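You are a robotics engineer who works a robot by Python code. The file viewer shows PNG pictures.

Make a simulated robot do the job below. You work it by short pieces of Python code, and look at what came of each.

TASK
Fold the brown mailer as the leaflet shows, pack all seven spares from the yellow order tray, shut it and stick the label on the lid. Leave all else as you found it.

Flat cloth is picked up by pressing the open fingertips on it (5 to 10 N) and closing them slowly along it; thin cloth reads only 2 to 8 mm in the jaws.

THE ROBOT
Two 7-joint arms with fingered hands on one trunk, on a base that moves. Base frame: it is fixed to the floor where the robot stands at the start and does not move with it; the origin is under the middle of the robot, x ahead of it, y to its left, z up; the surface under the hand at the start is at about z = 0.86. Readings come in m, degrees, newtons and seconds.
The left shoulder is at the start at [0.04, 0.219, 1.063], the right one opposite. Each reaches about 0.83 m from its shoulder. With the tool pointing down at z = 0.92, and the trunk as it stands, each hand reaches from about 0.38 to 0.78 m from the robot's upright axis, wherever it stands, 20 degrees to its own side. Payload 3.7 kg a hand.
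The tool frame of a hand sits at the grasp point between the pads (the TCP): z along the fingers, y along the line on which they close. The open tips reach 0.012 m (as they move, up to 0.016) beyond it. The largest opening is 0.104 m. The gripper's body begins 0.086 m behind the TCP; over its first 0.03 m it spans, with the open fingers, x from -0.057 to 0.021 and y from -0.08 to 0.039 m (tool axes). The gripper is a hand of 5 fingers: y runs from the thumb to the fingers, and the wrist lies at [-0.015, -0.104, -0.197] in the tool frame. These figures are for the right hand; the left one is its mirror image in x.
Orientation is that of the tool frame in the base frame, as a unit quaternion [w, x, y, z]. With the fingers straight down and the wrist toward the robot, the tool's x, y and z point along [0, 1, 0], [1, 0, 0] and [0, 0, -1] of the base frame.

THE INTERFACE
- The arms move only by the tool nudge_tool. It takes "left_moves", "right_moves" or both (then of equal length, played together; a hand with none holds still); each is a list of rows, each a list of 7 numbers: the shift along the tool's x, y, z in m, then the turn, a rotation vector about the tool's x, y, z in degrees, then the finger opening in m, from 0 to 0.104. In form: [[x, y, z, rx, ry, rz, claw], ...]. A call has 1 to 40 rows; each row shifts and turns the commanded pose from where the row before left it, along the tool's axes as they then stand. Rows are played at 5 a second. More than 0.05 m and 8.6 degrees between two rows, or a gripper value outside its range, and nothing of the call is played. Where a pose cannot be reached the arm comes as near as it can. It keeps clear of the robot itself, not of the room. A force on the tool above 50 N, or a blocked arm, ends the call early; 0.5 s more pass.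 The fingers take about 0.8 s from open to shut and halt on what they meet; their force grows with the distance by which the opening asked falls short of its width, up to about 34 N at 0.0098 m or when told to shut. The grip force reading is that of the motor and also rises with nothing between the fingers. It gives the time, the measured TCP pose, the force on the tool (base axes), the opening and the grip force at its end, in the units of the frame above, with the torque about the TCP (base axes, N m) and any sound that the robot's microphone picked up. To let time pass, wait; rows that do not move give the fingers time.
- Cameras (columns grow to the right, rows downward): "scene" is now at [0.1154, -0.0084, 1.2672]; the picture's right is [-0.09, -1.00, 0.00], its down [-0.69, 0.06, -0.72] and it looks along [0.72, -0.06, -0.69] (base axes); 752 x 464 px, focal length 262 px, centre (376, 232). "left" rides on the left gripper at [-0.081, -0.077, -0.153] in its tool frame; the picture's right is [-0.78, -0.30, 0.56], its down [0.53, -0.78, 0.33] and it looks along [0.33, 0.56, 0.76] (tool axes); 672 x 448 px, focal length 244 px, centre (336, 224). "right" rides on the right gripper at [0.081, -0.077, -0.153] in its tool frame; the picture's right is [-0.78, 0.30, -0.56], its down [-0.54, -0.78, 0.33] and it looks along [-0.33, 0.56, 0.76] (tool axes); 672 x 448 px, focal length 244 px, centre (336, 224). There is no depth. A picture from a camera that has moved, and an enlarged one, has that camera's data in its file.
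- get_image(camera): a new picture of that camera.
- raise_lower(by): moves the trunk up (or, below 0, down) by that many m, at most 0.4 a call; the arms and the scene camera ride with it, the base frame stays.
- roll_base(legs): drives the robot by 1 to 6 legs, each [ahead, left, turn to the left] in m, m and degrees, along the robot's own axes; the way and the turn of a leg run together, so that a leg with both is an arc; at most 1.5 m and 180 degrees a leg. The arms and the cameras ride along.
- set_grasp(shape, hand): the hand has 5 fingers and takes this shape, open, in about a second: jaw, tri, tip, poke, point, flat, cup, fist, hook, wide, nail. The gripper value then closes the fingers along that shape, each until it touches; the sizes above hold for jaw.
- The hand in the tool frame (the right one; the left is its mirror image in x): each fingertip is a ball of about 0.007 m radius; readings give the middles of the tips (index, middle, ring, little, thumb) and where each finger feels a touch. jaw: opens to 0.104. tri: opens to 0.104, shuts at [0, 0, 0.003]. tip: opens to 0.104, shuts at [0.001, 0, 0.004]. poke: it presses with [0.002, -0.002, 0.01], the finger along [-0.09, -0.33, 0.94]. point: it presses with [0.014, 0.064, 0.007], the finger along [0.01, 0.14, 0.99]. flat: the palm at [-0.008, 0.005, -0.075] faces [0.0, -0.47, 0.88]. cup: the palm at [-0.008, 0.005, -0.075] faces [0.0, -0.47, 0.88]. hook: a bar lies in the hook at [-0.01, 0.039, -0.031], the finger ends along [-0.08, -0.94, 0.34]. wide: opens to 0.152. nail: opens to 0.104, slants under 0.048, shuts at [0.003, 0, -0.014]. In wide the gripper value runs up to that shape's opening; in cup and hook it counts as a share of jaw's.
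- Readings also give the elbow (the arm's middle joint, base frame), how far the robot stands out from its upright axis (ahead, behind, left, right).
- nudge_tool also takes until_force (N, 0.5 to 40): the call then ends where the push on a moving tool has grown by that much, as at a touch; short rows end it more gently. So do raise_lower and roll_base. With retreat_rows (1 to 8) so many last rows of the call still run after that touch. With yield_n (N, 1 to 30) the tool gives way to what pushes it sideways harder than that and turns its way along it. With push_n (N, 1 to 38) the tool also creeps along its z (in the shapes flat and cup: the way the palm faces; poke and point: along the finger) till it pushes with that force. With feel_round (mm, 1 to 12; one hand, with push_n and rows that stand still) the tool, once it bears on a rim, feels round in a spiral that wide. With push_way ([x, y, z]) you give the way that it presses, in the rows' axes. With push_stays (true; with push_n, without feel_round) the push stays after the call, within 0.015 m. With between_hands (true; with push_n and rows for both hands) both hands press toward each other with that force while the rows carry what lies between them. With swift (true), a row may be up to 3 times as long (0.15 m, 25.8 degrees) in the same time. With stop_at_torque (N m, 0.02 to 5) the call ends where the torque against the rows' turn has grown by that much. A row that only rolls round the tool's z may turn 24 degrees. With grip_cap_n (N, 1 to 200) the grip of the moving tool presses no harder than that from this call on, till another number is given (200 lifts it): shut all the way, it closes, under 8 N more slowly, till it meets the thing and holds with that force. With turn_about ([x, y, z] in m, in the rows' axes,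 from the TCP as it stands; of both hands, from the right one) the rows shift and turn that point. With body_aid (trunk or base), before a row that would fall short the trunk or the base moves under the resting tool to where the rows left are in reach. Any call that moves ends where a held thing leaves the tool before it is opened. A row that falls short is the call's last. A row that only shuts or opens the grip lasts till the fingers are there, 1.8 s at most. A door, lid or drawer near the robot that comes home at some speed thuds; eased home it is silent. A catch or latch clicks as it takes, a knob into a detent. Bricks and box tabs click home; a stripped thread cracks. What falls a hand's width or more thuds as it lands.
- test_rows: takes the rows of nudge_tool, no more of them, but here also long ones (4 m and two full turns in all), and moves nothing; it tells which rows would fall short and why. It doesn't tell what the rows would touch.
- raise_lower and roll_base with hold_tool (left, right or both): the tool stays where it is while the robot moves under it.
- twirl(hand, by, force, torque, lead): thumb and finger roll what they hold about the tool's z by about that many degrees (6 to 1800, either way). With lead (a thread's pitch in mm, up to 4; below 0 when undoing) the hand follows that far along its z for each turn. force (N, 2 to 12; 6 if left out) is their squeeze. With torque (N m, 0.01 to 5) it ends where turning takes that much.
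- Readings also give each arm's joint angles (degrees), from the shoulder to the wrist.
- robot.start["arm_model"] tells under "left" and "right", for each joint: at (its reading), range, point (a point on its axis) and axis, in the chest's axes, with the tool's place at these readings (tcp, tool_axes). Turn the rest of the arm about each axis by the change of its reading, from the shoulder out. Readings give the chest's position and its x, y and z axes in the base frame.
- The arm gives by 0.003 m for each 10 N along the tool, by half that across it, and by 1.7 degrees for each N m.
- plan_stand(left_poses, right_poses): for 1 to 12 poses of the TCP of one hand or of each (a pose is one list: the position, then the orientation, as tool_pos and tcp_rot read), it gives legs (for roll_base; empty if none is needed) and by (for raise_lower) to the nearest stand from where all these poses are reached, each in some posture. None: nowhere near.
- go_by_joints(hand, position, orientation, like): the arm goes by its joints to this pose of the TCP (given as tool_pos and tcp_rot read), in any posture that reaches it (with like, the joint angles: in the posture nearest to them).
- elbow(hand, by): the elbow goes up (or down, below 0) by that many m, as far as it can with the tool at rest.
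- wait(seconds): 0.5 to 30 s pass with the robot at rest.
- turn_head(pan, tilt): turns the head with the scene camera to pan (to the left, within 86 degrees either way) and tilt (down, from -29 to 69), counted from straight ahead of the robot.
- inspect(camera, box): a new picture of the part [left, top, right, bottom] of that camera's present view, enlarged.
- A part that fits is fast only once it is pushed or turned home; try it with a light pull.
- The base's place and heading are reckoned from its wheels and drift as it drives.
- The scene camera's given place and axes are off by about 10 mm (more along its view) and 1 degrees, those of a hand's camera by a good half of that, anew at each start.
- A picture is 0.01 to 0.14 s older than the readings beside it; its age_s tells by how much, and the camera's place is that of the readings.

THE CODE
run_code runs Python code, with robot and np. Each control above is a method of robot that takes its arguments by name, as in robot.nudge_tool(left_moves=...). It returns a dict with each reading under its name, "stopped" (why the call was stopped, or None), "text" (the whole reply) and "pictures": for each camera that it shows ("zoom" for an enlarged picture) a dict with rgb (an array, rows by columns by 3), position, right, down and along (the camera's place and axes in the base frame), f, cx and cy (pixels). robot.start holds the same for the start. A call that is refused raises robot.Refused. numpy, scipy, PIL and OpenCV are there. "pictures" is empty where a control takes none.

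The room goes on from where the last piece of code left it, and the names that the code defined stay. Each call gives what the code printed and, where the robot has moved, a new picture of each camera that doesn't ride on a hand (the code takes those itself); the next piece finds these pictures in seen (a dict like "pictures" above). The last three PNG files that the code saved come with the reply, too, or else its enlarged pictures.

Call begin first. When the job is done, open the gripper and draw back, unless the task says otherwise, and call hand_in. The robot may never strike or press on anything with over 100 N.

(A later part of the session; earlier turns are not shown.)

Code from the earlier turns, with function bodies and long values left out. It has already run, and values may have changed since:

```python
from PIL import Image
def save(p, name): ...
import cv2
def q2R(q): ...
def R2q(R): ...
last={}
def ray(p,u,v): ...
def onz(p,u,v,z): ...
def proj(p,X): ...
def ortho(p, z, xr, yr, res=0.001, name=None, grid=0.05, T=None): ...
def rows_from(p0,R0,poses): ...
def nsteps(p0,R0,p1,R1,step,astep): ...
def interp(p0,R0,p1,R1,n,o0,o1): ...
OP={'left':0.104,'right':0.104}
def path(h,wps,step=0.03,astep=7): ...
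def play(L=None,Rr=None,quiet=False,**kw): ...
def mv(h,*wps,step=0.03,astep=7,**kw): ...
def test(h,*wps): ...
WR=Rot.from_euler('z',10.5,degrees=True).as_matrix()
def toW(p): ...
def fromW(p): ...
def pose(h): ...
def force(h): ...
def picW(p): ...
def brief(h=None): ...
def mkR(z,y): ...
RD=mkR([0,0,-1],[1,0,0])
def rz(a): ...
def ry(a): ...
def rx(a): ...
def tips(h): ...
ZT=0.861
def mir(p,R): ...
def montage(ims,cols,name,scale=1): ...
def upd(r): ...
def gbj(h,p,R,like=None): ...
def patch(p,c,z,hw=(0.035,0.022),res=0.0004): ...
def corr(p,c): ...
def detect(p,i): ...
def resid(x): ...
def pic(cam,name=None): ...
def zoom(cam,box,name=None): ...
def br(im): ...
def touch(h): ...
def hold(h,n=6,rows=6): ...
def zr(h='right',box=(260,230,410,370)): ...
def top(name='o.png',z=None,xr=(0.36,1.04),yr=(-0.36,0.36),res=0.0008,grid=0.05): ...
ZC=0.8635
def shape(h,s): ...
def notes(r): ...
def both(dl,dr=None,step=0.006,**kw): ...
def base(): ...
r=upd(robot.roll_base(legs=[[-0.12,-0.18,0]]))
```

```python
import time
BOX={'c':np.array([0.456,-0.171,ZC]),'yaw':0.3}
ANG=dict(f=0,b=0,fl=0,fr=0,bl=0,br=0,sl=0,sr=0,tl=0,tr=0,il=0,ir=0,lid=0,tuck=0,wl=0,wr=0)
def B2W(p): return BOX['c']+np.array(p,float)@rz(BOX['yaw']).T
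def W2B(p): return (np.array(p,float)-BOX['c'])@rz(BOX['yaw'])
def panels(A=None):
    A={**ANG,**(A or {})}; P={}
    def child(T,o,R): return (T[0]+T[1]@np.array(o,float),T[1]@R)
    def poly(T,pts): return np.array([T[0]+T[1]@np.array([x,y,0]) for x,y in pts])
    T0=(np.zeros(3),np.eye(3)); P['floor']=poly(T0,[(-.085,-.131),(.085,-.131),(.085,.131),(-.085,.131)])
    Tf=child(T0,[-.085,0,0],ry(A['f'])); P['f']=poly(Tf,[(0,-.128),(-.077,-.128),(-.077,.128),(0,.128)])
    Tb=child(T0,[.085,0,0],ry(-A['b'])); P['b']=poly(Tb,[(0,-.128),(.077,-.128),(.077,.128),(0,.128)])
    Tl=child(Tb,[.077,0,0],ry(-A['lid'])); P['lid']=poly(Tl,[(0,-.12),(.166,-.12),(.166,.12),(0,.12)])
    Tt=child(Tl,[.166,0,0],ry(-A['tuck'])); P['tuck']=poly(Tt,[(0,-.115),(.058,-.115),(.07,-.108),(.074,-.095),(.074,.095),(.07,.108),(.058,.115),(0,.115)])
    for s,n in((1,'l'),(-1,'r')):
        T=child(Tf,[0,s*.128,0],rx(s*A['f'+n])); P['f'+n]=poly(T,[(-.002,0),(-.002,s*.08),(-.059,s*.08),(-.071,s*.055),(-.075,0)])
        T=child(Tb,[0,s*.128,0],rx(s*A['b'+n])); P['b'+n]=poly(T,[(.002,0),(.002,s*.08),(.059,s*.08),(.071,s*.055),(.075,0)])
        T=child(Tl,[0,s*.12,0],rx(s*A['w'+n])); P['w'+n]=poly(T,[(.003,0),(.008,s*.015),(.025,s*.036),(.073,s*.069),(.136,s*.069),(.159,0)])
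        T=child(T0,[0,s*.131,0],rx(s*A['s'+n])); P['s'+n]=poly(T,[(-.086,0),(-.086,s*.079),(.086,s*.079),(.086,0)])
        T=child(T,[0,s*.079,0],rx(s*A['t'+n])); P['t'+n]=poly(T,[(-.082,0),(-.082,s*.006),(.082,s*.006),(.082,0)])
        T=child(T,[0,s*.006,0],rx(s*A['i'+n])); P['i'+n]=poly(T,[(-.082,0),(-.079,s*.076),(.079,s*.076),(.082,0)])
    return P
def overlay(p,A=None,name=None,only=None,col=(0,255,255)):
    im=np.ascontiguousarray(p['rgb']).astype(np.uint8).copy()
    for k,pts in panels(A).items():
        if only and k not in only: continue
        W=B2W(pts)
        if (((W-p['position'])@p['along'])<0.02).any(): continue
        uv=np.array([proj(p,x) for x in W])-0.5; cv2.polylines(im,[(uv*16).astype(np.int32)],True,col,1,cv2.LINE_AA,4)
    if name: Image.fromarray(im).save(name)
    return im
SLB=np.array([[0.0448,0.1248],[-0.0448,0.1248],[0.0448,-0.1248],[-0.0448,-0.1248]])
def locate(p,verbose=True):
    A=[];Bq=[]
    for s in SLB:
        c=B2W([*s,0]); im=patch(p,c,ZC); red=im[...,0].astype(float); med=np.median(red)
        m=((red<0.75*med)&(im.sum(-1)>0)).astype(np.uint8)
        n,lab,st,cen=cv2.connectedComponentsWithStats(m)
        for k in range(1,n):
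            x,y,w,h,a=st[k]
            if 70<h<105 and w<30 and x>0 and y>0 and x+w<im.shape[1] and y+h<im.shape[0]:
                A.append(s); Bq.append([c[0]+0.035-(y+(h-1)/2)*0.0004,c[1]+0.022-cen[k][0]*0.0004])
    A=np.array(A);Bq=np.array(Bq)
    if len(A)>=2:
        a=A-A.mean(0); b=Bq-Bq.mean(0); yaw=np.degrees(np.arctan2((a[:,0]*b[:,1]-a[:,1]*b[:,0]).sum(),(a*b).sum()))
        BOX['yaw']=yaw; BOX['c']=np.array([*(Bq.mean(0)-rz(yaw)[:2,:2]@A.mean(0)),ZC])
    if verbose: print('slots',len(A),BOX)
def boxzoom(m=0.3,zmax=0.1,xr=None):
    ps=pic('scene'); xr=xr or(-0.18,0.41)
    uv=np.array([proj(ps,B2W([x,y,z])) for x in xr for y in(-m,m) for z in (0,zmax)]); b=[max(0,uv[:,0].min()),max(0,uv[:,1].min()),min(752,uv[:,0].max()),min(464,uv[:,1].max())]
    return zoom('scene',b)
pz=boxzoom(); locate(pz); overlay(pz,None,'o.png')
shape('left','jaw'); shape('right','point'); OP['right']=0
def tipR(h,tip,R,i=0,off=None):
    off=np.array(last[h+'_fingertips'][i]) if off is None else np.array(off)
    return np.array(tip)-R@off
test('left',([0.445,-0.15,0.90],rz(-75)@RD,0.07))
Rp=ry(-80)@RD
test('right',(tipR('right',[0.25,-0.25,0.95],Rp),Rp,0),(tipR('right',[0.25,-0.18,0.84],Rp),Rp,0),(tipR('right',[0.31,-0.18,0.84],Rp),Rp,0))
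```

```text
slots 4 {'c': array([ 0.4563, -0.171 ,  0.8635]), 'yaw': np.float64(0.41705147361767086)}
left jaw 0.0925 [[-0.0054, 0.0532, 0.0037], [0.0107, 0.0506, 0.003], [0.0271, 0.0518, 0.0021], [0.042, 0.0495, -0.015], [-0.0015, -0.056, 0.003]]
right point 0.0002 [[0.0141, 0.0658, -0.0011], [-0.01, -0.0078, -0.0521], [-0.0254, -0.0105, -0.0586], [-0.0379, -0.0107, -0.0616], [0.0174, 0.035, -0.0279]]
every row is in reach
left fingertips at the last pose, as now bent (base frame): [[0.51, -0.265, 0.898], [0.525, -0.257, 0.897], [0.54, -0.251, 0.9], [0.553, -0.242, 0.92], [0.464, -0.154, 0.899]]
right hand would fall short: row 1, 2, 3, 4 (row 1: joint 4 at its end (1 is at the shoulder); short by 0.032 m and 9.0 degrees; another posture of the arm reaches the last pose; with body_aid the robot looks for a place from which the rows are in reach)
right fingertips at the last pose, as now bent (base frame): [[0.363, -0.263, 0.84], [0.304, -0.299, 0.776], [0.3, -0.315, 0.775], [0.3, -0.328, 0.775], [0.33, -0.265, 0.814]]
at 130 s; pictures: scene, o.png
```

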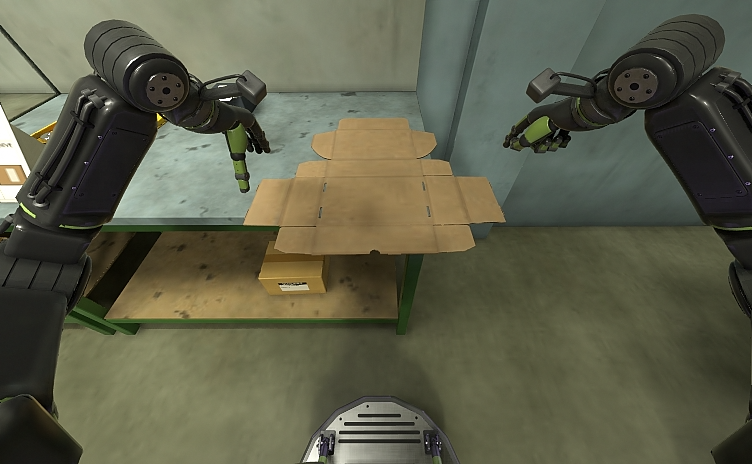

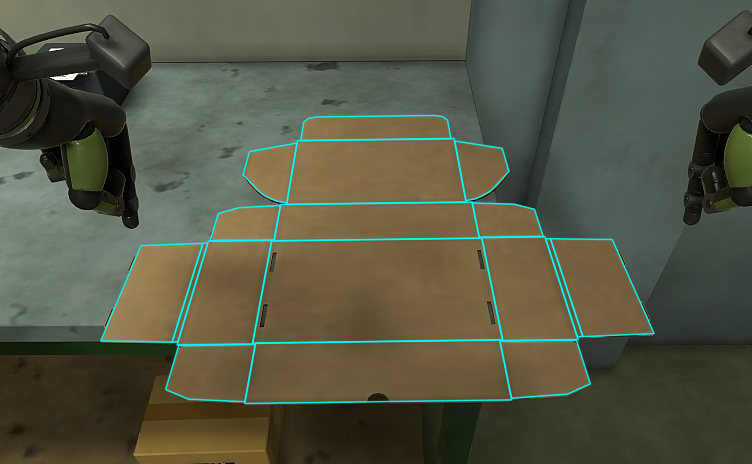

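```python
PT={'right':np.array([0.0141,0.0655,-0.001]),'left':np.array([-0.0141,0.0655,-0.001])}
PK={'right':np.array([0.0013,0.002,0.004]),'left':np.array([-0.0013,0.002,0.004])}
def front_pose(th,r=0.058,y=-0.02):
    t=np.radians(th); d=np.array([-np.cos(t),0,np.sin(t)]); n=np.array([np.sin(t),0,np.cos(t)])
    tip=B2W(np.array([-0.085,y,-0.0012])+r*d-0.0085*n)
    pitch=np.interp(th,[-20,20,60,125],[80,75,60,42]); R=rz(15)@ry(-pitch)@RD
    return (tipR('right',tip,R,off=PT['right']),R,0.0)
p0,R0,_=front_pose(-15)
Rm=rz(15)@ry(-40)@RD
pre=[(tipR('right',[0.27,-0.36,0.93],Rm,off=PT['right']),Rm,0),(p0+[-0.055,-0.02,0],R0,0),(p0,R0,0)]
test('right',*pre,*[front_pose(t) for t in(0,20,40,60,80,100,125)])
```

```text
right hand would fall short: row 1, 2, 3, 4, 5, 6, 7, 8 (row 1: joint 4 at its end (1 is at the shoulder); short by 0.099 m and 19.0 degrees; another posture of the arm reaches the last pose; with body_aid the robot looks for a place from which the rows are in reach)
right fingertips at the last pose, as now bent (base frame): [[0.451, -0.258, 0.914], [0.38, -0.319, 0.904], [0.382, -0.335, 0.907], [0.385, -0.348, 0.908], [0.412, -0.273, 0.914]]
at 130 s; pictures: scene
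```

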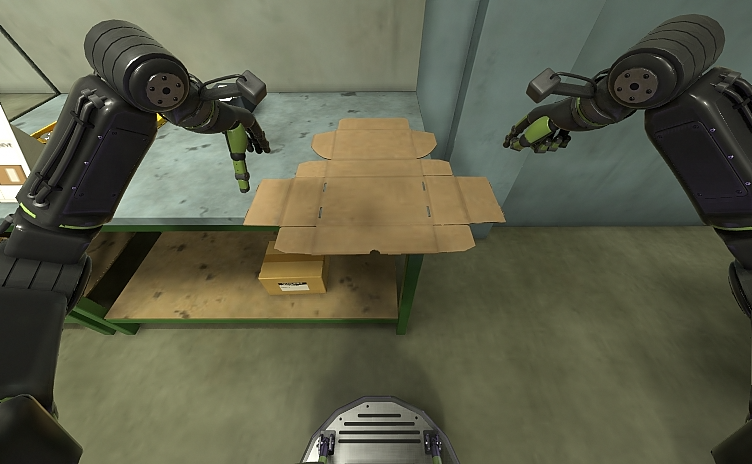

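```python
def shoulder(h):
    A=np.array(last['chest axes']); return toW(np.array(last['chest position'])+A.T@np.array([0.0377,0.219 if h=='left' else -0.219,0]))
def wristp(h,p,R): return np.array(p)+R@np.array([0.015 if h=='left' else -0.015,-0.104,-0.197])
def campos(h,p,R): return np.array(p)+R@np.array([-0.081 if h=='left' else 0.081,-0.077,-0.153])
def wd(h,p,R): return np.linalg.norm(wristp(h,p,R)-shoulder(h))
r=upd(robot.roll_base(legs=[[-0.04,0,0]])); notes(r)
r=upd(robot.raise_lower(by=0.10)); notes(r); print(base()); brief()
pz=boxzoom(); locate(pz)
p0,R0,_=front_pose(-15)
pre=[(tipR('right',[0.33,-0.33,0.97],Rm,off=PT['right']),Rm,0),(tipR('right',[0.255,-0.25,0.91],rz(15)@ry(-55)@RD,off=PT['right']),rz(15)@ry(-55)@RD,0),(p0+[-0.055,-0.02,0],R0,0),(p0,R0,0)]
print([round(wd('right',*w[:2]),3) for w in pre+[front_pose(t) for t in(0,20,40,60,80,100,125)]])
test('right',*pre,*[front_pose(t) for t in(0,20,40,60,80,100,125)])
test('left',([0.445,-0.15,0.87],rz(-75)@RD,0.07))
```

```text
[-0.1602 -0.1803 -0.1   ]
left p [0.3632 0.0536 1.0975] z [-0. -0. -1.] y [ 1.   -0.01 -0.  ] F [ 0.5 -0.8 -0.1] op 0.101 gf 0.1 J [  67   43  -38  109   53 -103   41]
right p [ 0.3586 -0.4543  1.0983] z [-0. -0. -1.] y [ 1.   -0.01 -0.  ] F [-0.   0.4 -0.3] op 0.0002 gf 0.0 J [ 69  52 -41 108  59 -97  39]
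slots 4 {'c': array([ 0.4563, -0.1711,  0.8635]), 'yaw': np.float64(0.39517434494047216)}
[np.float64(0.28), np.float64(0.343), np.float64(0.526), np.float64(0.55), np.float64(0.527), np.float64(0.498), np.float64(0.452), np.float64(0.414), np.float64(0.395), np.float64(0.386), np.float64(0.388)]
every row is in reach
right fingertips at the last pose, as now bent (base frame): [[0.448, -0.258, 0.913], [0.378, -0.318, 0.91], [0.38, -0.334, 0.912], [0.382, -0.346, 0.915], [0.41, -0.272, 0.912]]
every row is in reach
left fingertips at the last pose, as now bent (base frame): [[0.509, -0.265, 0.868], [0.525, -0.257, 0.867], [0.54, -0.251, 0.87], [0.553, -0.242, 0.89], [0.464, -0.155, 0.869]]
at 133 s; pictures: scene, 178_zoom.png
```

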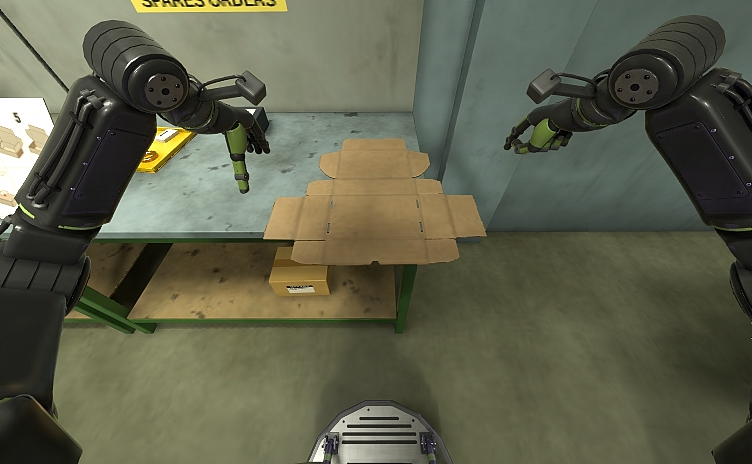

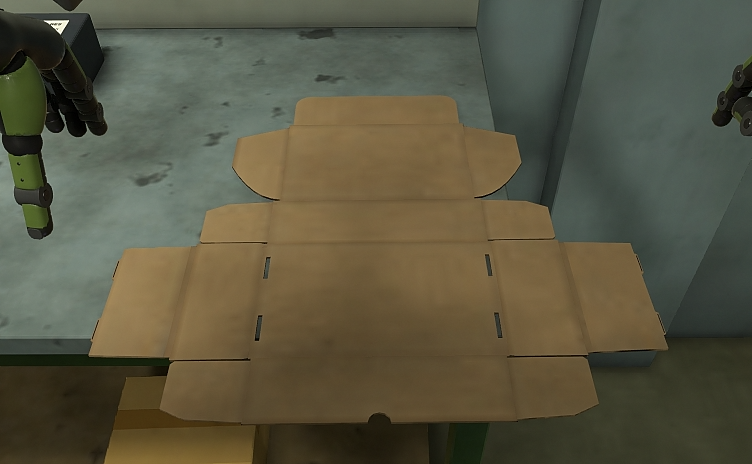

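```python
def meanF(h):
    upd(robot.wait(seconds=0.6)); return np.round(WR.T@np.array(last[h+'_mean force']),2)
def press(h,F=10,maxd=0.014):
    d=0
    for k in range(6):
        f=meanF(h)[2]
        if f>F*0.85 or d>=maxd: break
        dd=min(0.004,max(0.001,(F-f)/2200)); d+=dd
        p,R=pose(h); mv(h,(p+[0,0,-dd],R),step=0.002,quiet=True)
    print('press',h,'d',round(d,4),'F',meanF(h),'z',pose(h)[0],[t is not None for t in (touch(h) or [])])
RH=rz(-80)@ry(1.0)@RD
mv('left',([0.445,-0.15,0.90],RH,0.08))
mv('left',([0.445,-0.15,0.865],RH,0.08),step=0.004,until_force=3)
press('left',10)
print(tips('left'))
mv('right',*pre,step=0.02,astep=6)
print(tips('right')[0])
pic('right','r.png'); pic('left','l.png');
```

```text
left p [ 0.4455 -0.1523  0.9019] z [-0.    0.02 -1.  ] y [ 0.17 -0.98 -0.02] F [ 0.1  0.4 -0.1] op 0.08 gf 0.0 J [ 65   9 -49  49  76 -76 -54]
left p [ 0.4461 -0.1507  0.8762] z [-0.    0.02 -1.  ] y [ 0.17 -0.98 -0.02] F [ 0.1 -0.4  1. ] op 0.0801 gf 0.1 J [ 63   8 -49  46  76 -74 -57]
STOPPED stopped in row 9 (left hand): the force on the tool changed by as much as was asked; the commanded pose now lies on the row's line, as far along as the tool got
press left d 0.0059 F [-1.33  1.04  8.26] z [ 0.4453 -0.1508  0.8737] [False, True, False, False, False]
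[[ 0.4472 -0.1977  0.8693]
 [ 0.464  -0.1956  0.869 ]
 [ 0.4792 -0.1929  0.8733]
 [ 0.4951 -0.1882  0.8869]
 [ 0.4371 -0.1043  0.8708]]
right p [ 0.3109 -0.2085  0.774 ] z [ 0.95  0.25 -0.18] y [0.18 0.05 0.98] F [ 0.2 -0.1 -0.3] op 0.0002 gf 0.1 J [  12   12  -62   59 -127  -69  150]
[ 0.3174 -0.1926  0.8347]
at 148 s; pictures: scene, r.png, l.png
```

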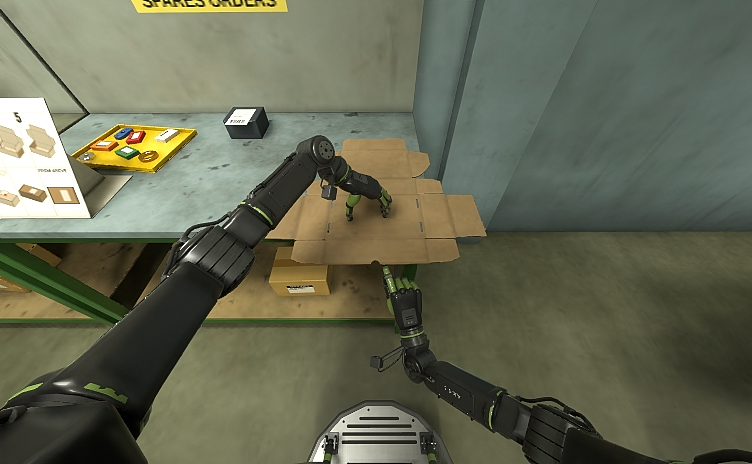

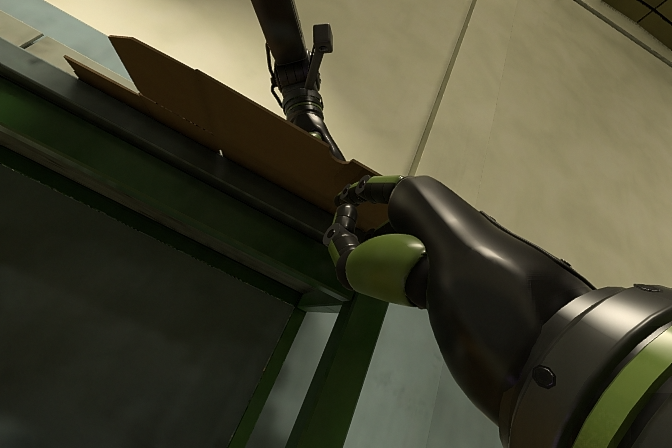

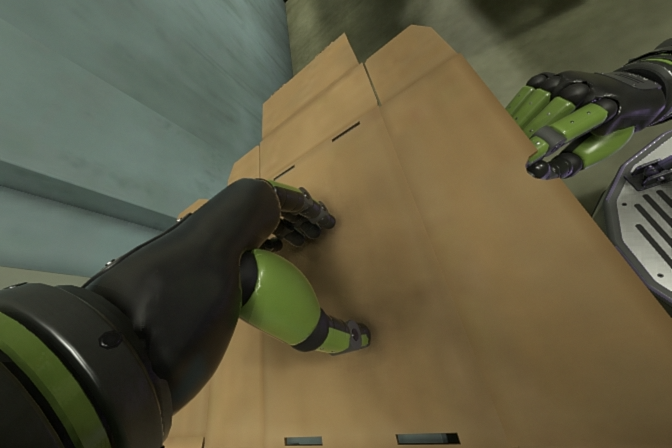

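```python
p,R=pose('left'); mv('left',(p+[0,0,-0.002],rz(-80)@ry(-1.0)@rx(0)@RD),step=0.001); print(touch('left'),meanF('left'))
def arc(h,fn,a0,a1,da=4,**kw):
    n=int(np.ceil(abs(a1-a0)/da)); P=[fn(a) for a in np.linspace(a0,a1,n+1)[1:]]
    P=path(h,P,0.03,7)
    return play(L=P,quiet=True,**kw) if h=='left' else play(Rr=P,quiet=True,**kw)
a=-15
for b in (5,20,40):
    arc('right',front_pose,a,b); a=b
    print(b,meanF('right'),W2B(tips('right')[0]),touch('right'),'L',np.round(WR.T@np.array(last['left_mean force']),2))
pl=pic('left'); overlay(pl,dict(f=40),'l.png')
```

```text
left p [ 0.4452 -0.1505  0.8734] z [-0.   -0.01 -1.  ] y [ 0.17 -0.99  0.01] F [ 0.4  0.6 10.8] op 0.0803 gf 0.0 J [ 63   8 -48  45  77 -73 -59]
[None, [0.0086, 0.0485, 0.0112], None, None, [-0.0044, -0.0536, 0.0111]] [-1.27  0.36 12.07]
5 [ 0.76  0.16 -1.04] [-0.1431 -0.0193 -0.007 ] [[0.0147, 0.0672, -0.018], None, None, None, None] L [-0.83  0.45 11.58]
20 [-0.79 -0.03 -4.72] [-0.1404 -0.0195  0.0063] [[0.0118, 0.0691, -0.0032], None, None, None, None] L [ 0.45 -1.11 11.2 ]
40 [-2.11  0.32 -6.47] [-0.1363 -0.019   0.025 ] [[0.0096, 0.0683, 0.0053], None, None, None, None] L [ 0.21 -1.52 12.8 ]
at 156 s; pictures: scene, l.png
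```

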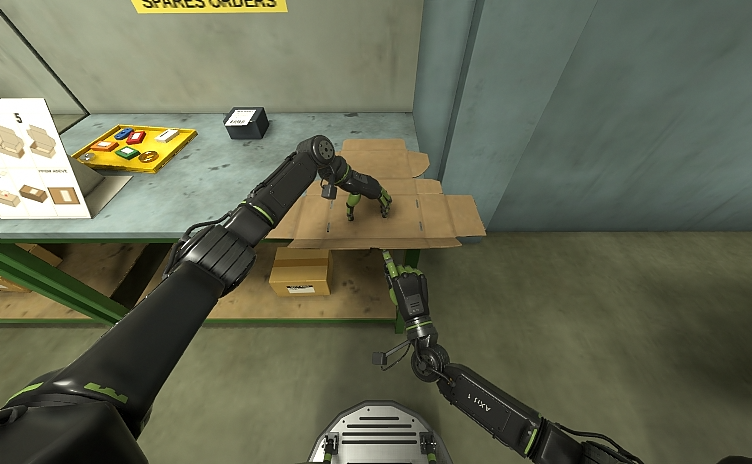

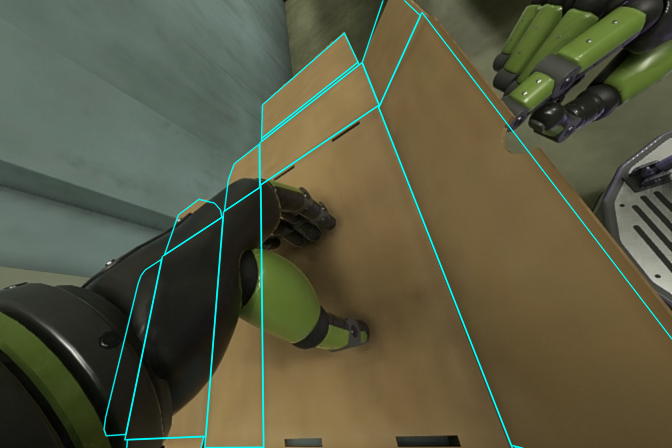

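```python
p,R=pose('left'); mv('left',(p+[0,0,-0.002],R),step=0.001)
for b in (55,70,90):
    arc('right',front_pose,a,b); a=b
    print(b,meanF('right'),W2B(tips('right')[0]),touch('right'),'L',np.round(WR.T@np.array(last['left_mean force']),2))
pl=pic('left'); overlay(pl,dict(f=85),'l.png')
pz=boxzoom(); overlay(pz,dict(f=85),'o.png');
```

```text
left p [ 0.4458 -0.1517  0.8745] z [-0. -0. -1.] y [ 0.17 -0.99  0.  ] F [-0.1 -0.2 14.1] op 0.0789 gf 0.9 J [ 64   8 -48  45  76 -73 -58]
55 [-3.04  0.1  -4.09] [-0.125  -0.0227  0.0432] [[0.011, 0.0726, 0.0037], None, None, None, None] L [ 0.98 -1.36 13.81]
70 [-3.67 -1.03 -1.09] [-0.1148 -0.0201  0.0504] [[0.0104, 0.0683, 0.0052], None, None, None, None] L [ 1.11 -1.41 12.73]
90 [-3.47 -0.66  0.74] [-0.0961 -0.0191  0.0569] [[0.0098, 0.0701, 0.005], None, None, None, None] L [ 1.55 -1.52 12.6 ]
at 162 s; pictures: scene, l.png, o.png
```

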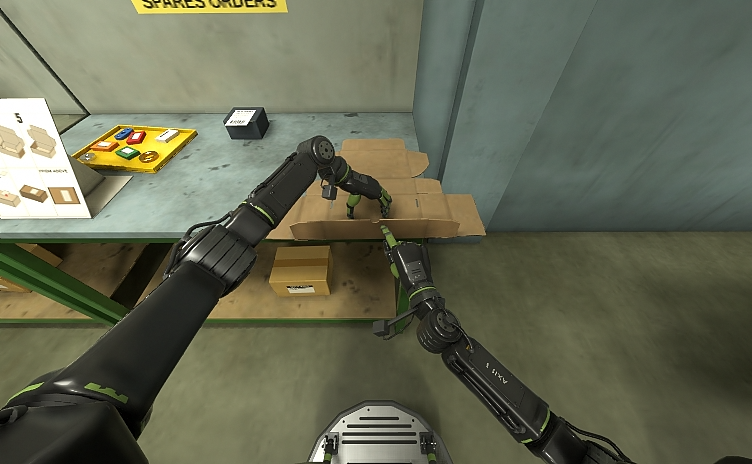

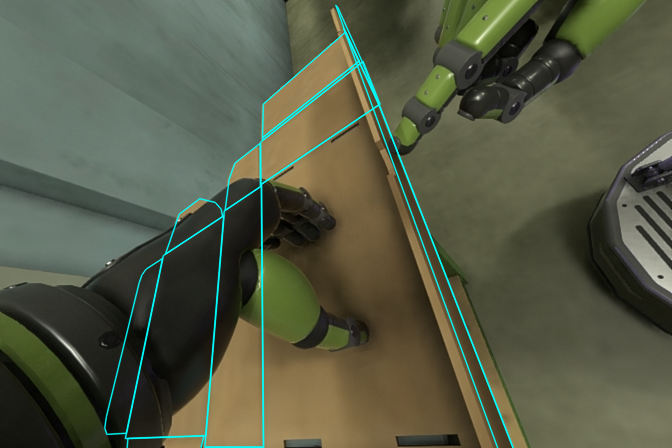

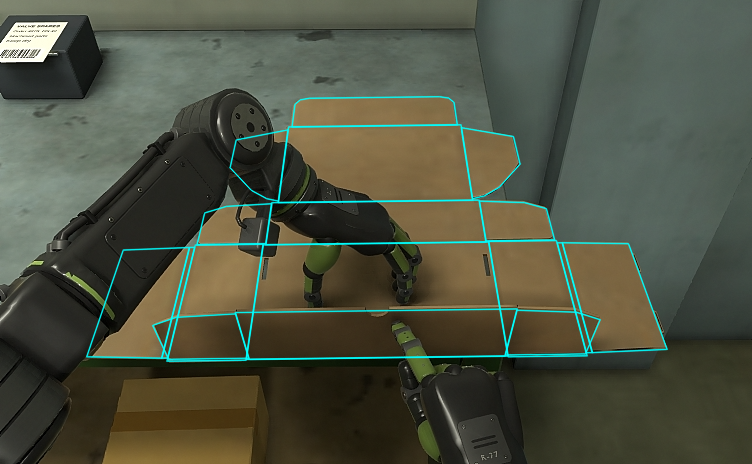

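```python
for b in (80,70,60,50,40):
    arc('right',front_pose,a,b,da=5); a=b
    F=meanF('right'); print(b,F,W2B(tips('right')[0]),touch('right'))
    if touch('right') is None: break
pl=pic('left')
def multi(p,key,vals,name,only=None,base=None):
    q=dict(p); cols=[(255,0,0),(0,255,0),(0,255,255),(255,255,0),(255,0,255)]
    for v,c in zip(vals,cols): q['rgb']=overlay(q,{**(base or {}),key:v},None,only or [key],c)
    if name: save(q,name)
    return q['rgb']
multi(pl,'f',[50,60,70,80],'l.png');
```

```text
80 [-3.2   0.14  0.7 ] [-0.1018 -0.0224  0.0491] [[0.0114, 0.0691, 0.0053], None, None, None, None]
70 [-1.24 -0.71 -0.43] [-0.1127 -0.02    0.0429] [[0.0099, 0.0693, 0.0058], None, None, None, None]
60 [-0.2   0.06 -0.31] [-0.1232 -0.019   0.0428] None
at 167 s; pictures: scene, l.png
```

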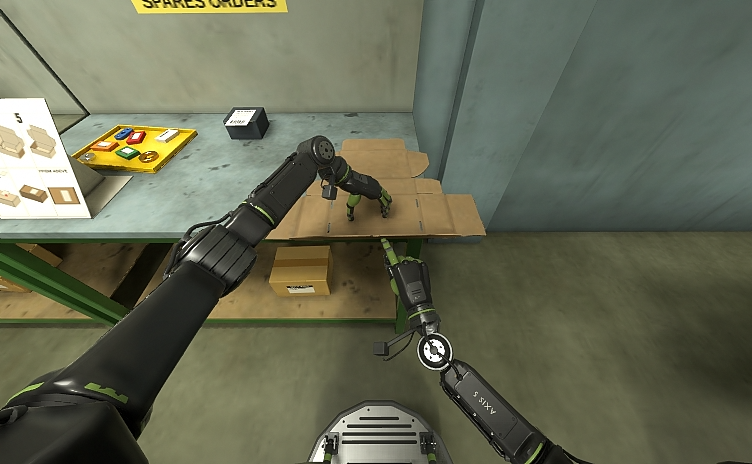

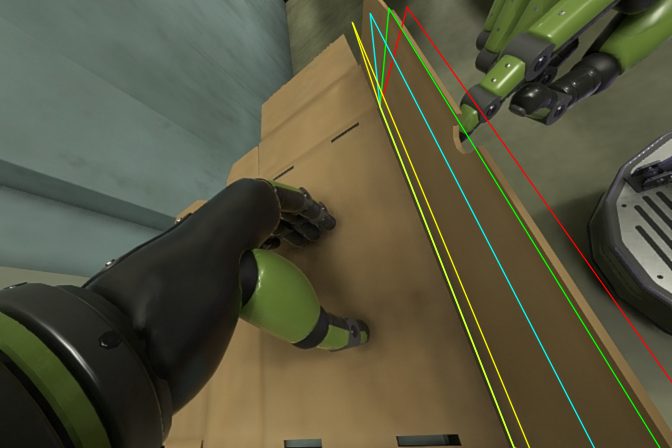

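```python
for b in (90,105,121):
    arc('right',front_pose,a,b,da=5); a=b
    print(b,meanF('right'),W2B(tips('right')[0]),touch('right'),'L',np.round(WR.T@np.array(last['left_mean force']),2))
pl=pic('left'); i1=multi(pl,'f',[100,110,120,130],None)
arc('right',front_pose,a,72,da=5); a=72
print(meanF('right'),touch('right'))
upd(robot.wait(seconds=3))
pl=pic('left'); i2=multi(pl,'f',[70,80,90,100],None)
montage([i1,i2],2,'m.png')
```

```text
90 [-3.74  0.44 -1.5 ] [-0.0962 -0.0211  0.0525] [[0.0098, 0.0675, 0.0046], None, None, None, None] L [ 0.97 -0.96 12.8 ]
105 [-3.88 -0.4  -0.73] [-0.0779 -0.0209  0.0539] [[0.0093, 0.0694, 0.0051], None, None, None, None] L [ 0.9  -1.06 12.82]
121 [-3.86 -0.05  0.28] [-0.063  -0.0208  0.0562] [[0.0093, 0.0714, 0.0038], None, None, None, None] L [ 0.97 -1.45 13.15]
[ 0.29 -0.01 -0.31] None
at 178 s; pictures: scene, m.png
```

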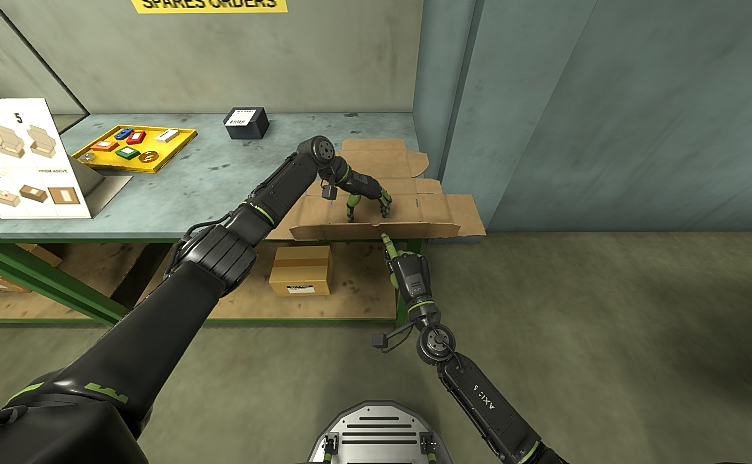

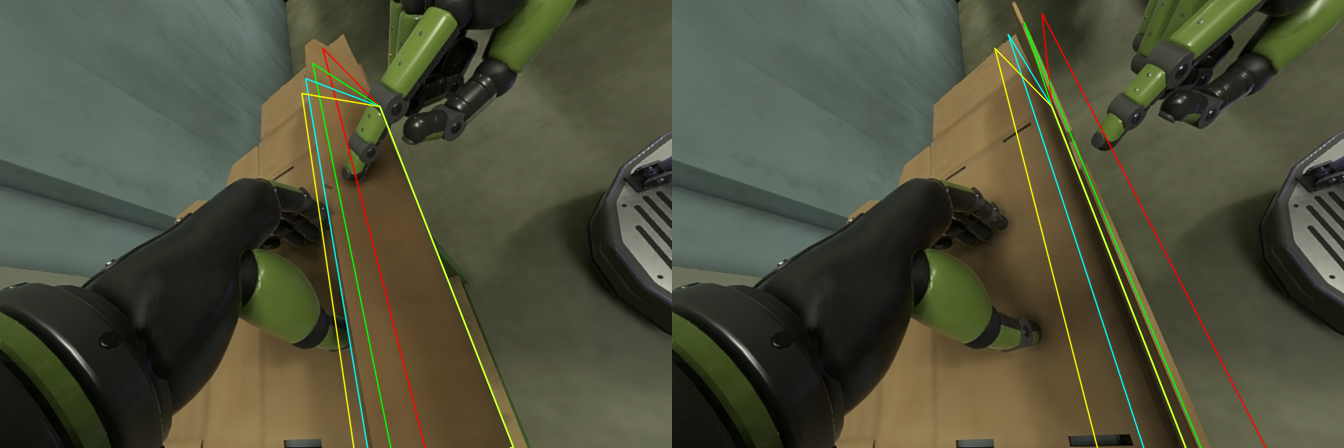

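```python
p,R=pose('left'); RH=rz(-80)@ry(-0.5)@RD
mv('left',(p+[0,0,0.018],RH),([0.472,-0.16,0.89],RH),step=0.008)
mv('left',([0.472,-0.16,0.865],RH,0.08),step=0.004,until_force=3)
press('left',11)
for b in (110,132):
    arc('right',front_pose,a,b,da=5); a=b
    print(b,meanF('right'),W2B(tips('right')[0]),touch('right'),'L',np.round(WR.T@np.array(last['left_mean force']),2))
pl=pic('left'); i1=multi(pl,'f',[110,120,130,140],None)
arc('right',front_pose,a,72,da=5); a=72
upd(robot.wait(seconds=1))
pl=pic('left'); i2=multi(pl,'f',[70,80,90,100],None)
upd(robot.wait(seconds=20))
pl=pic('left'); i3=multi(pl,'f',[70,80,90,100],None)
montage([i1,i2,i3],2,'m.png')
```

```text
left p [ 0.4699 -0.1562  0.8814] z [-0.01 -0.01 -1.  ] y [ 0.18 -0.98  0.01] F [0.2 0.1 0.2] op 0.0779 gf 0.2 J [ 69   2 -47  28  77 -72 -66]
left p [ 0.4709 -0.1593  0.8737] z [ 0.   -0.01 -1.  ] y [ 0.17 -0.99  0.01] F [-0.6  0.9  2.1] op 0.0786 gf 0.0 J [ 70   0 -46  25  77 -72 -69]
STOPPED stopped in row 5 (left hand): the force on the tool changed by as much as was asked; the commanded pose now lies on the row's line, as far along as the tool got
press left d 0.0052 F [-2.6   1.95 10.9 ] z [ 0.4726 -0.1595  0.8734] [False, True, False, False, True]
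110 [-2.75 -0.3  -0.2 ] [-0.0777 -0.0192  0.0533] [[0.0102, 0.0692, 0.0044], None, None, None, None] L [-1.12  1.15 10.55]
132 [-4.6   0.04  1.51] [-0.0533 -0.0207  0.0445] [[0.0104, 0.0694, 0.0053], None, None, None, None] L [1.87 0.06 9.74]
at 214 s; pictures: scene, m.png
```

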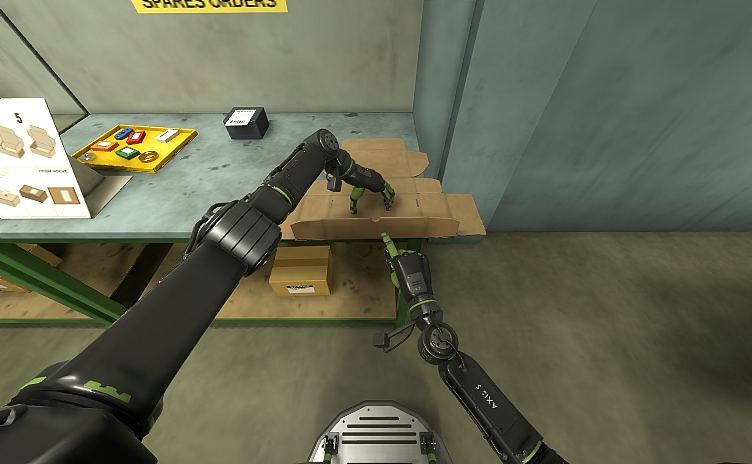

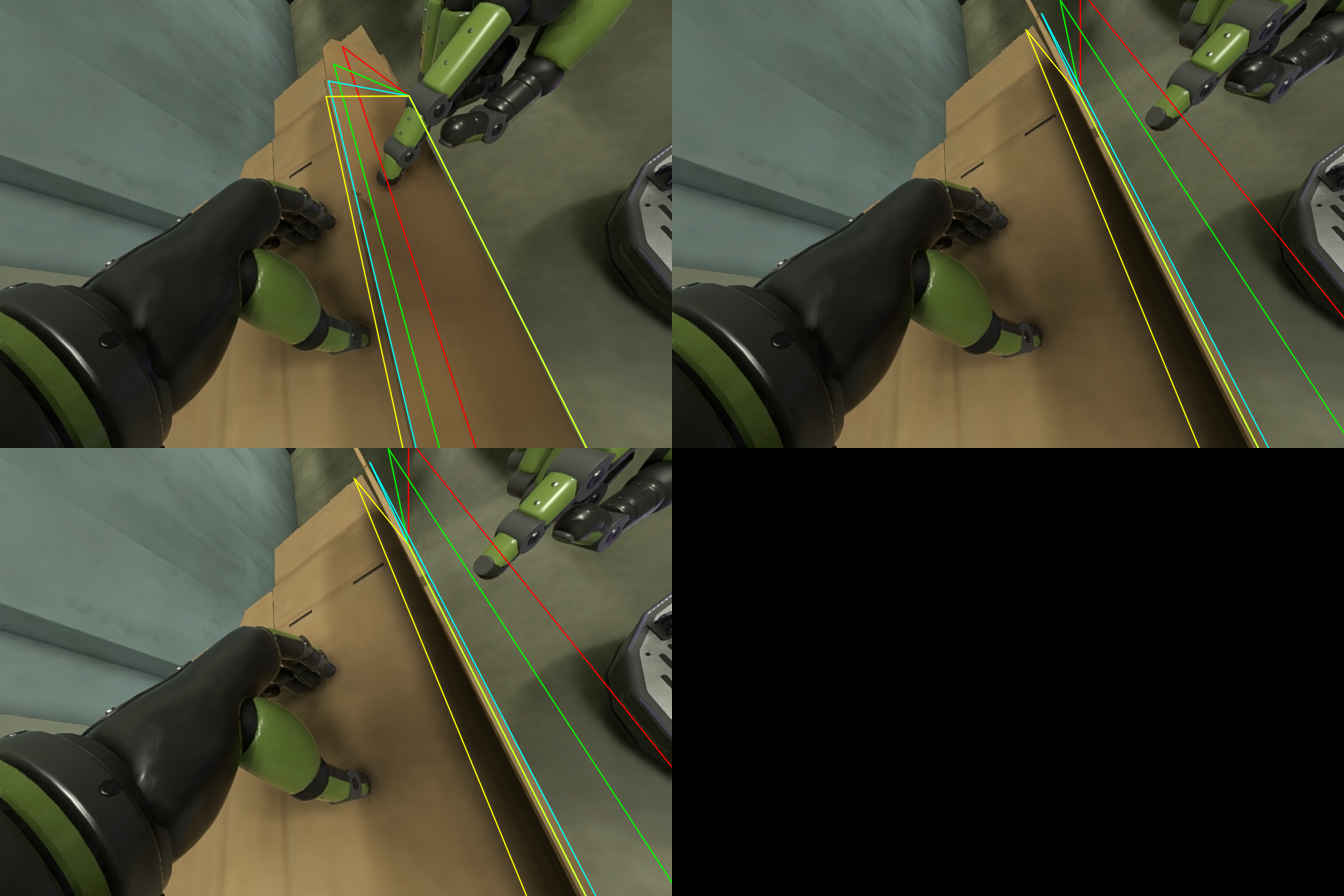

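```python
ANG['f']=92
p,R=pose('left'); mv('left',(p+[-0.01,0,0.05],R),([0.43,-0.10,1.0],rz(-60)@RD),([0.36,0.05,1.08],RD),step=0.025)
mv('right',(tipR('right',[0.32,-0.22,0.98],Rm,off=PT['right']),Rm,0),([0.36,-0.42,1.05],RD,0),step=0.025)
pz=boxzoom(); locate(pz); overlay(pz,None,'o.png')
def goto(x,y,a):
    b=base(); d=rz(-b[2])@np.array([x-b[0],y-b[1],0]); legs=[]
    if np.hypot(d[0],d[1])>0.004: legs.append([float(d[0]),float(d[1]),0])
    if abs(a-b[2])>0.5: legs.append([0,0,float(a-b[2])])
    r=upd(robot.roll_base(legs=legs)); notes(r); print('base',base(),r['stopped'])
r=upd(robot.turn_head(pan=-50,tilt=55))
```

```text
left p [0.3578 0.051  1.0762] z [-0.  0. -1.] y [ 1.    0.01 -0.  ] F [ 0.1 -0.3  0.3] op 0.0801 gf 0.1 J [  63   43  -37  111   50 -103   43]
right p [ 0.3617 -0.4195  1.0503] z [-0.  0. -1.] y [ 1.  0. -0.] F [-0.4  0.3 -1.2] op 0.0 gf 0.1 J [  52   36  -25  111   41 -105   33]
slots 2 {'c': array([ 0.4587, -0.1716,  0.8635]), 'yaw': np.float64(1.0398189108680647)}
at 224 s; pictures: scene, o.png
```

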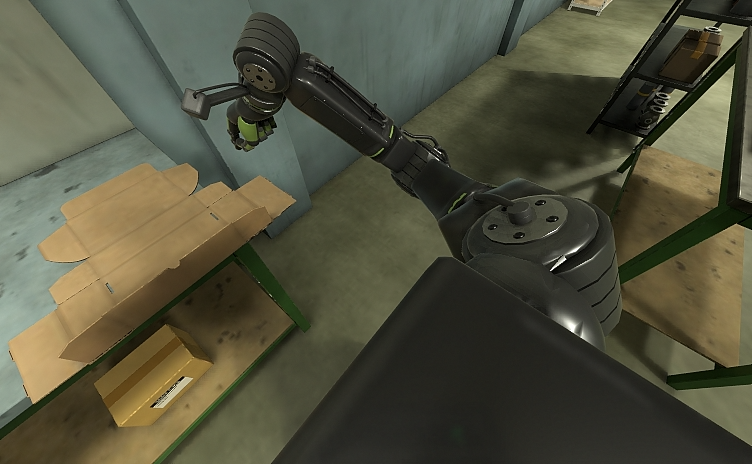

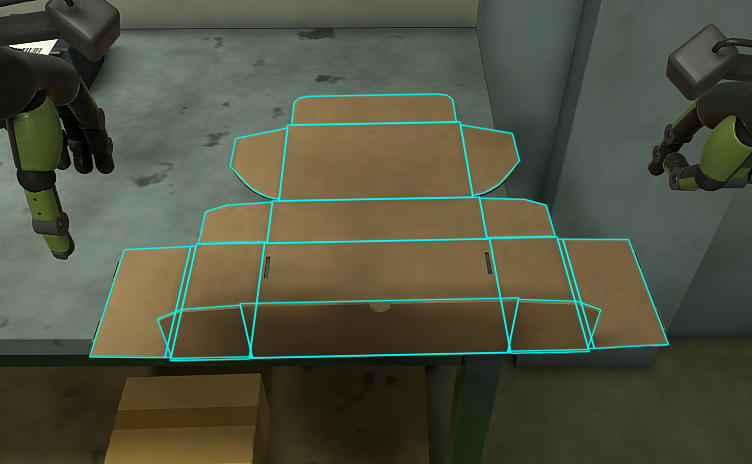

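```python
ps=pic('scene')
for nm,(u,v,z) in dict(leg=(672,385,0),leg2=(620,172,0),top1=(718,212,0.86),top2=(748,25,0.86),pillar=(272,238,0),pillar2=(312,192,0),wall=(502,55,0),myleg=(305,330,0),rack=(590,130,0)).items(): print(nm,onz(ps,u,v,z))
print(base(),last['stands out'])
```

```text
leg [-1.0484 -1.1861  0.    ]
leg2 [-0.5442 -2.6083  0.    ]
top1 [-0.4876 -1.1329  0.86  ]
top2 [-0.5308 -2.8722  0.86  ]
pillar [ 1.027  -0.5249  0.    ]
pillar2 [ 1.1296 -0.9616  0.    ]
wall [ 1.043  -4.0122  0.    ]
myleg [ 0.4325 -0.2779  0.    ]
rack [-0.217  -3.0414  0.    ]
[-0.1602 -0.1803 -0.1   ] [0.594, 0.32, 0.506, 0.479]
at 224 s; pictures: none, as the robot has not moved
```

```python
r=upd(robot.turn_head(pan=0,tilt=50))
goto(0.07,-0.50,35); brief()
pz=boxzoom(); locate(pz); overlay(pz,None,'o.png'); ortho(pz,ZT,(0.3,0.9),(-0.5,0.1),0.0008,'o2.png');
```

```text
base [ 0.07   -0.5041 34.4   ] None
left p [ 0.3605 -0.0216  1.076 ] z [-0. -0. -1.] y [ 0.82  0.58 -0.  ] F [ 0.7  0.1 -0.6] op 0.0801 gf 0.0 J [  63   43  -37  111   50 -103   43]
right p [ 0.6332 -0.4049  1.051 ] z [-0. -0. -1.] y [ 0.82  0.57 -0.  ] F [-0.2 -0.1 -0.6] op 0.0 gf 0.1 J [  52   37  -25  111   41 -105   33]
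slots 2 {'c': array([ 0.457 , -0.1713,  0.8635]), 'yaw': np.float64(1.1744417673227794)}
at 229 s; pictures: scene, o.png, o2.png
```

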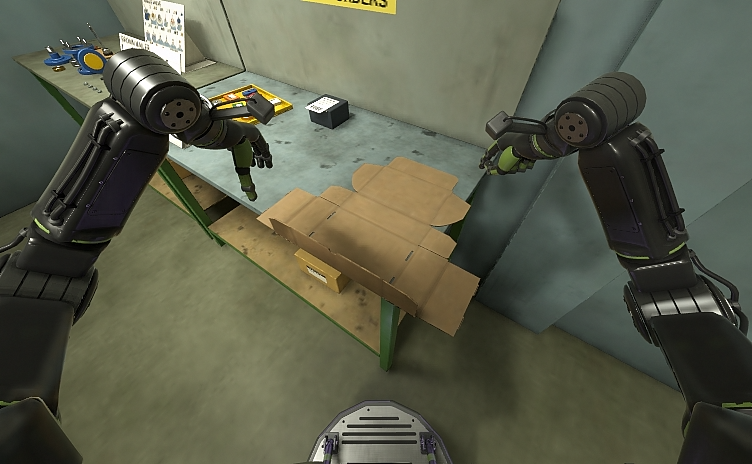

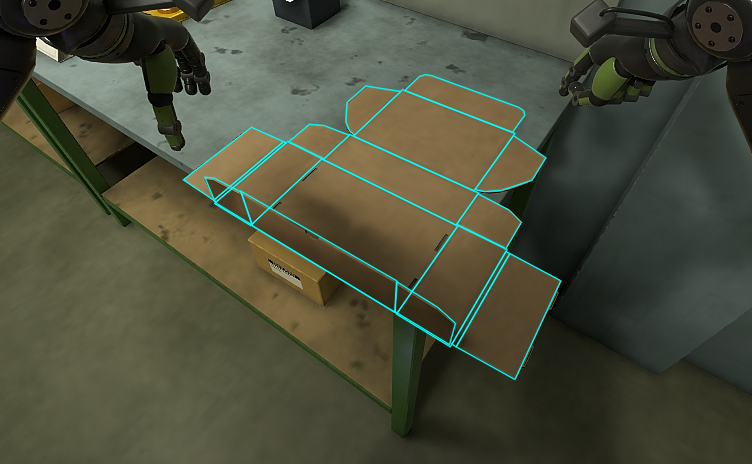

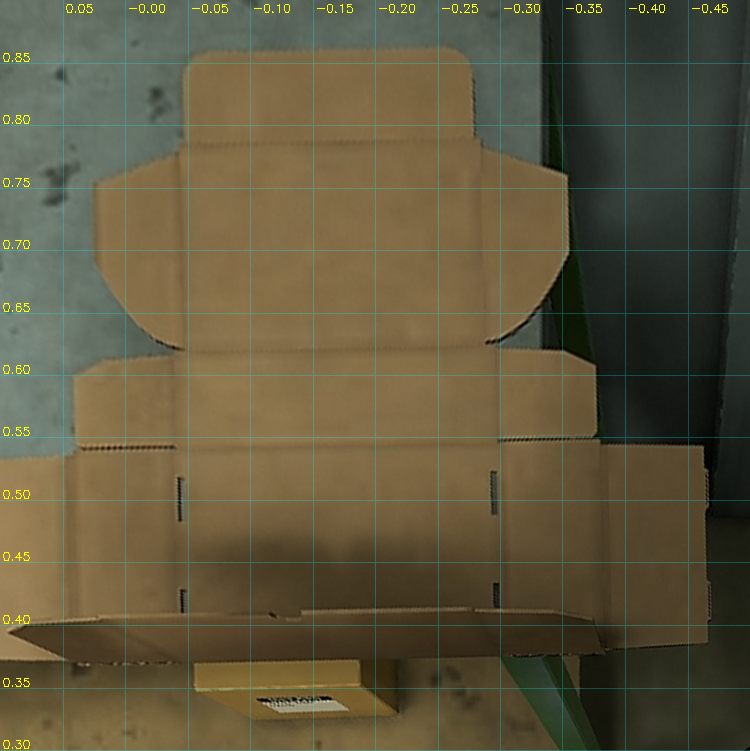

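```python
def back_pose(th,r=0.185,y=None,pitch=None,yaw=80):
    t=np.radians(th); d=np.array([np.cos(t),0,np.sin(t)]); n=np.array([-np.sin(t),0,np.cos(t)])
    y=np.interp(th,[-10,5,14],[-0.178,-0.178,-0.158]) if y is None else y
    tip=B2W(np.array([0.085,y,-0.0012])+r*d-0.0085*n)
    pitch=np.interp(th,[-20,20,60,125],[82,80,70,60]) if pitch is None else pitch
    R=rz(yaw)@ry(-pitch)@RD
    return (tipR('right',tip,R,off=PT['right']),R,0.0)
mv('right',([0.66,-0.50,1.10],rz(50)@RD,0)); 
r=upd(robot.raise_lower(by=-0.10)); notes(r); brief()
p0,R0,_=back_pose(-4)
print(p0+R0@PT['right'])
Rm=rz(70)@ry(-45)@RD
pre=[(tipR('right',[0.72,-0.43,0.93],Rm,off=PT['right']),Rm,0),(p0+[0,-0.04,0],R0,0)]
print([round(wd('right',*w[:2]),3) for w in pre+[back_pose(t) for t in(0,20,40,60,80,100,125)]])
test('right',*pre,*[back_pose(t) for t in(-4,0,20,40,60,80,100,125)])
RH=rz(20)@ry(-0.5)@RD
test('left',([0.47,-0.215,0.99],RH,0.07),([0.47,-0.215,0.87],RH,0.07))
```

```text
right p [ 0.6613 -0.5006  1.0996] z [ 0. -0. -1.] y [0.64 0.77 0.  ] F [ 0.1  0.3 -0.6] op 0.0 gf 0.0 J [  52   53  -14  107   65 -100   12]
left p [ 0.3601 -0.0238  0.9757] z [-0. -0. -1.] y [ 0.82  0.58 -0.  ] F [ 0.3 -0.1 -0.5] op 0.0801 gf 0.0 J [  63   43  -37  111   50 -103   43]
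right p [ 0.6603 -0.5012  1.001 ] z [ 0. -0. -1.] y [0.64 0.77 0.  ] F [-0.3  0.3 -0.2] op 0.0 gf 0.1 J [  52   53  -14  106   65 -100   12]
[ 0.7296 -0.3438  0.8409]
[np.float64(0.458), np.float64(0.634), np.float64(0.631), np.float64(0.589), np.float64(0.522), np.float64(0.45), np.float64(0.381), np.float64(0.315), np.float64(0.253)]
right hand would fall short: row 3, 4, 5 (row 3: the arm is stretched; short by 0.014 m and 4.0 degrees; another posture of the arm reaches the last pose; with body_aid the robot looks for a place from which the rows are in reach)
right fingertips at the last pose, as now bent (base frame): [[0.524, -0.382, 1.016], [0.549, -0.467, 0.984], [0.564, -0.472, 0.985], [0.576, -0.476, 0.986], [0.521, -0.421, 1.001]]
every row is in reach
left fingertips at the last pose, as now bent (base frame): [[0.569, -0.246, 0.867], [0.56, -0.232, 0.867], [0.552, -0.218, 0.871], [0.544, -0.204, 0.886], [0.484, -0.29, 0.867]]
at 233 s; pictures: scene
```

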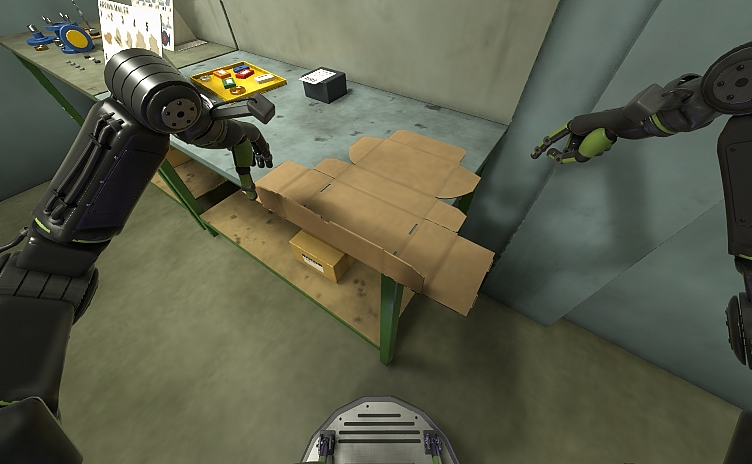

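```python
play(L=path('left',[([0.36,-0.03,1.03],rz(30)@RD,0.07),([0.45,-0.15,1.06],RH,0.07)]),Rr=path('right',[([0.68,-0.50,1.05],rz(50)@RD,0)]))
r=upd(robot.raise_lower(by=-0.07)); notes(r)
mv('left',([0.47,-0.215,0.97],RH,0.07),([0.47,-0.215,0.89],RH,0.07),step=0.02)
mv('left',([0.47,-0.215,0.865],RH,0.07),step=0.004,until_force=3)
press('left',13); print(tips('left'))
bp=lambda t: back_pose(t,yaw=74)
p0,R0,_=bp(-4)
pre=[(tipR('right',[0.72,-0.43,0.93],Rm,off=PT['right']),Rm,0),(p0+[0,-0.04,0],R0,0)]
test('right',*pre,*[bp(t) for t in(-4,0,20,40,60)])
```

```text
left p [ 0.449  -0.1464  1.0597] z [ 0.01  0.   -1.  ] y [0.94 0.34 0.01] F [-0.5 -0.5 -0.2] op 0.0705 gf 0.0 J [  85   26  -52  101   59 -103   46]
right p [ 0.6806 -0.4993  1.0506] z [ 0.  0. -1.] y [0.65 0.76 0.  ] F [ 0.5 -0.1 -0.2] op 0.0 gf 0.0 J [  66   53  -22   98   68 -102   10]
left p [ 0.4711 -0.2156  0.8874] z [ 0.01  0.   -1.  ] y [0.94 0.34 0.01] F [-0.4 -1.1  0.4] op 0.0705 gf 0.0 J [ 77  21 -64 107  50 -96  58]
left p [ 0.4689 -0.2143  0.8754] z [ 0.01  0.   -1.  ] y [0.94 0.34 0.01] F [-0.3  0.4  0.1] op 0.0712 gf 0.1 J [ 76  22 -65 107  48 -95  58]
STOPPED stopped in row 6 (left hand): the force on the tool changed by as much as was asked; the commanded pose now lies on the row's line, as far along as the tool got
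press left d 0.0076 F [-2.6   0.87 13.26] z [ 0.4693 -0.2139  0.8751] [False, True, False, False, True]
[[ 0.5107 -0.2052  0.8715]
 [ 0.5048 -0.1892  0.8716]
 [ 0.5004 -0.1738  0.8756]
 [ 0.4962 -0.1582  0.8889]
 [ 0.429  -0.2289  0.8715]]
every row is in reach
right fingertips at the last pose, as now bent (base frame): [[0.717, -0.345, 1.016], [0.734, -0.425, 0.97], [0.748, -0.432, 0.97], [0.76, -0.437, 0.97], [0.71, -0.38, 0.995]]
at 246 s; pictures: scene
```

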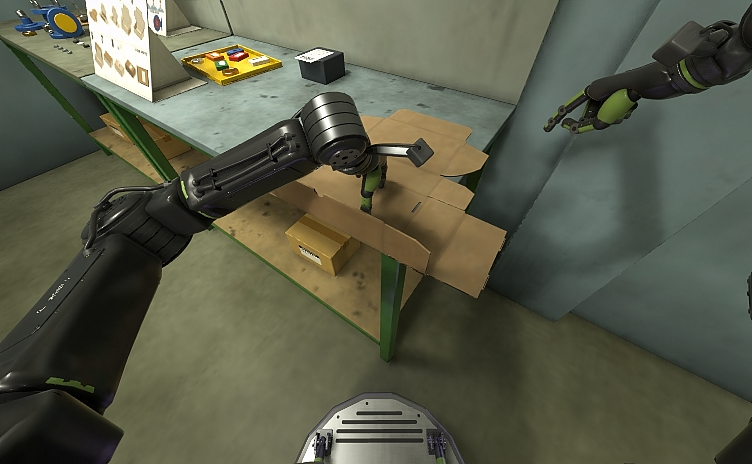

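```python
mv('right',*pre,step=0.02,astep=6)
mv('right',(p0+[0,0.003,0],R0,0),step=0.004,until_force=2)
print(tips('right')[0],touch('right'))
pic('right','r.png'); pz=boxzoom(); overlay(pz,None,'o.png');
```

```text
right p [ 0.7398 -0.3963  0.7751] z [ 0.28  0.95 -0.15] y [0.04 0.15 0.99] F [ 0.1 -0.4  0.2] op 0.0 gf 0.0 J [  30   14   24   48  122  -75 -110]
right p [ 0.7405 -0.3533  0.7775] z [ 0.27  0.95 -0.16] y [0.04 0.15 0.99] F [ 0.4  0.3 -0.4] op 0.0 gf 0.0 J [  33   11   23   44  120  -73 -113]
[ 0.7301 -0.3399  0.8397] None
at 254 s; pictures: scene, r.png, o.png
```

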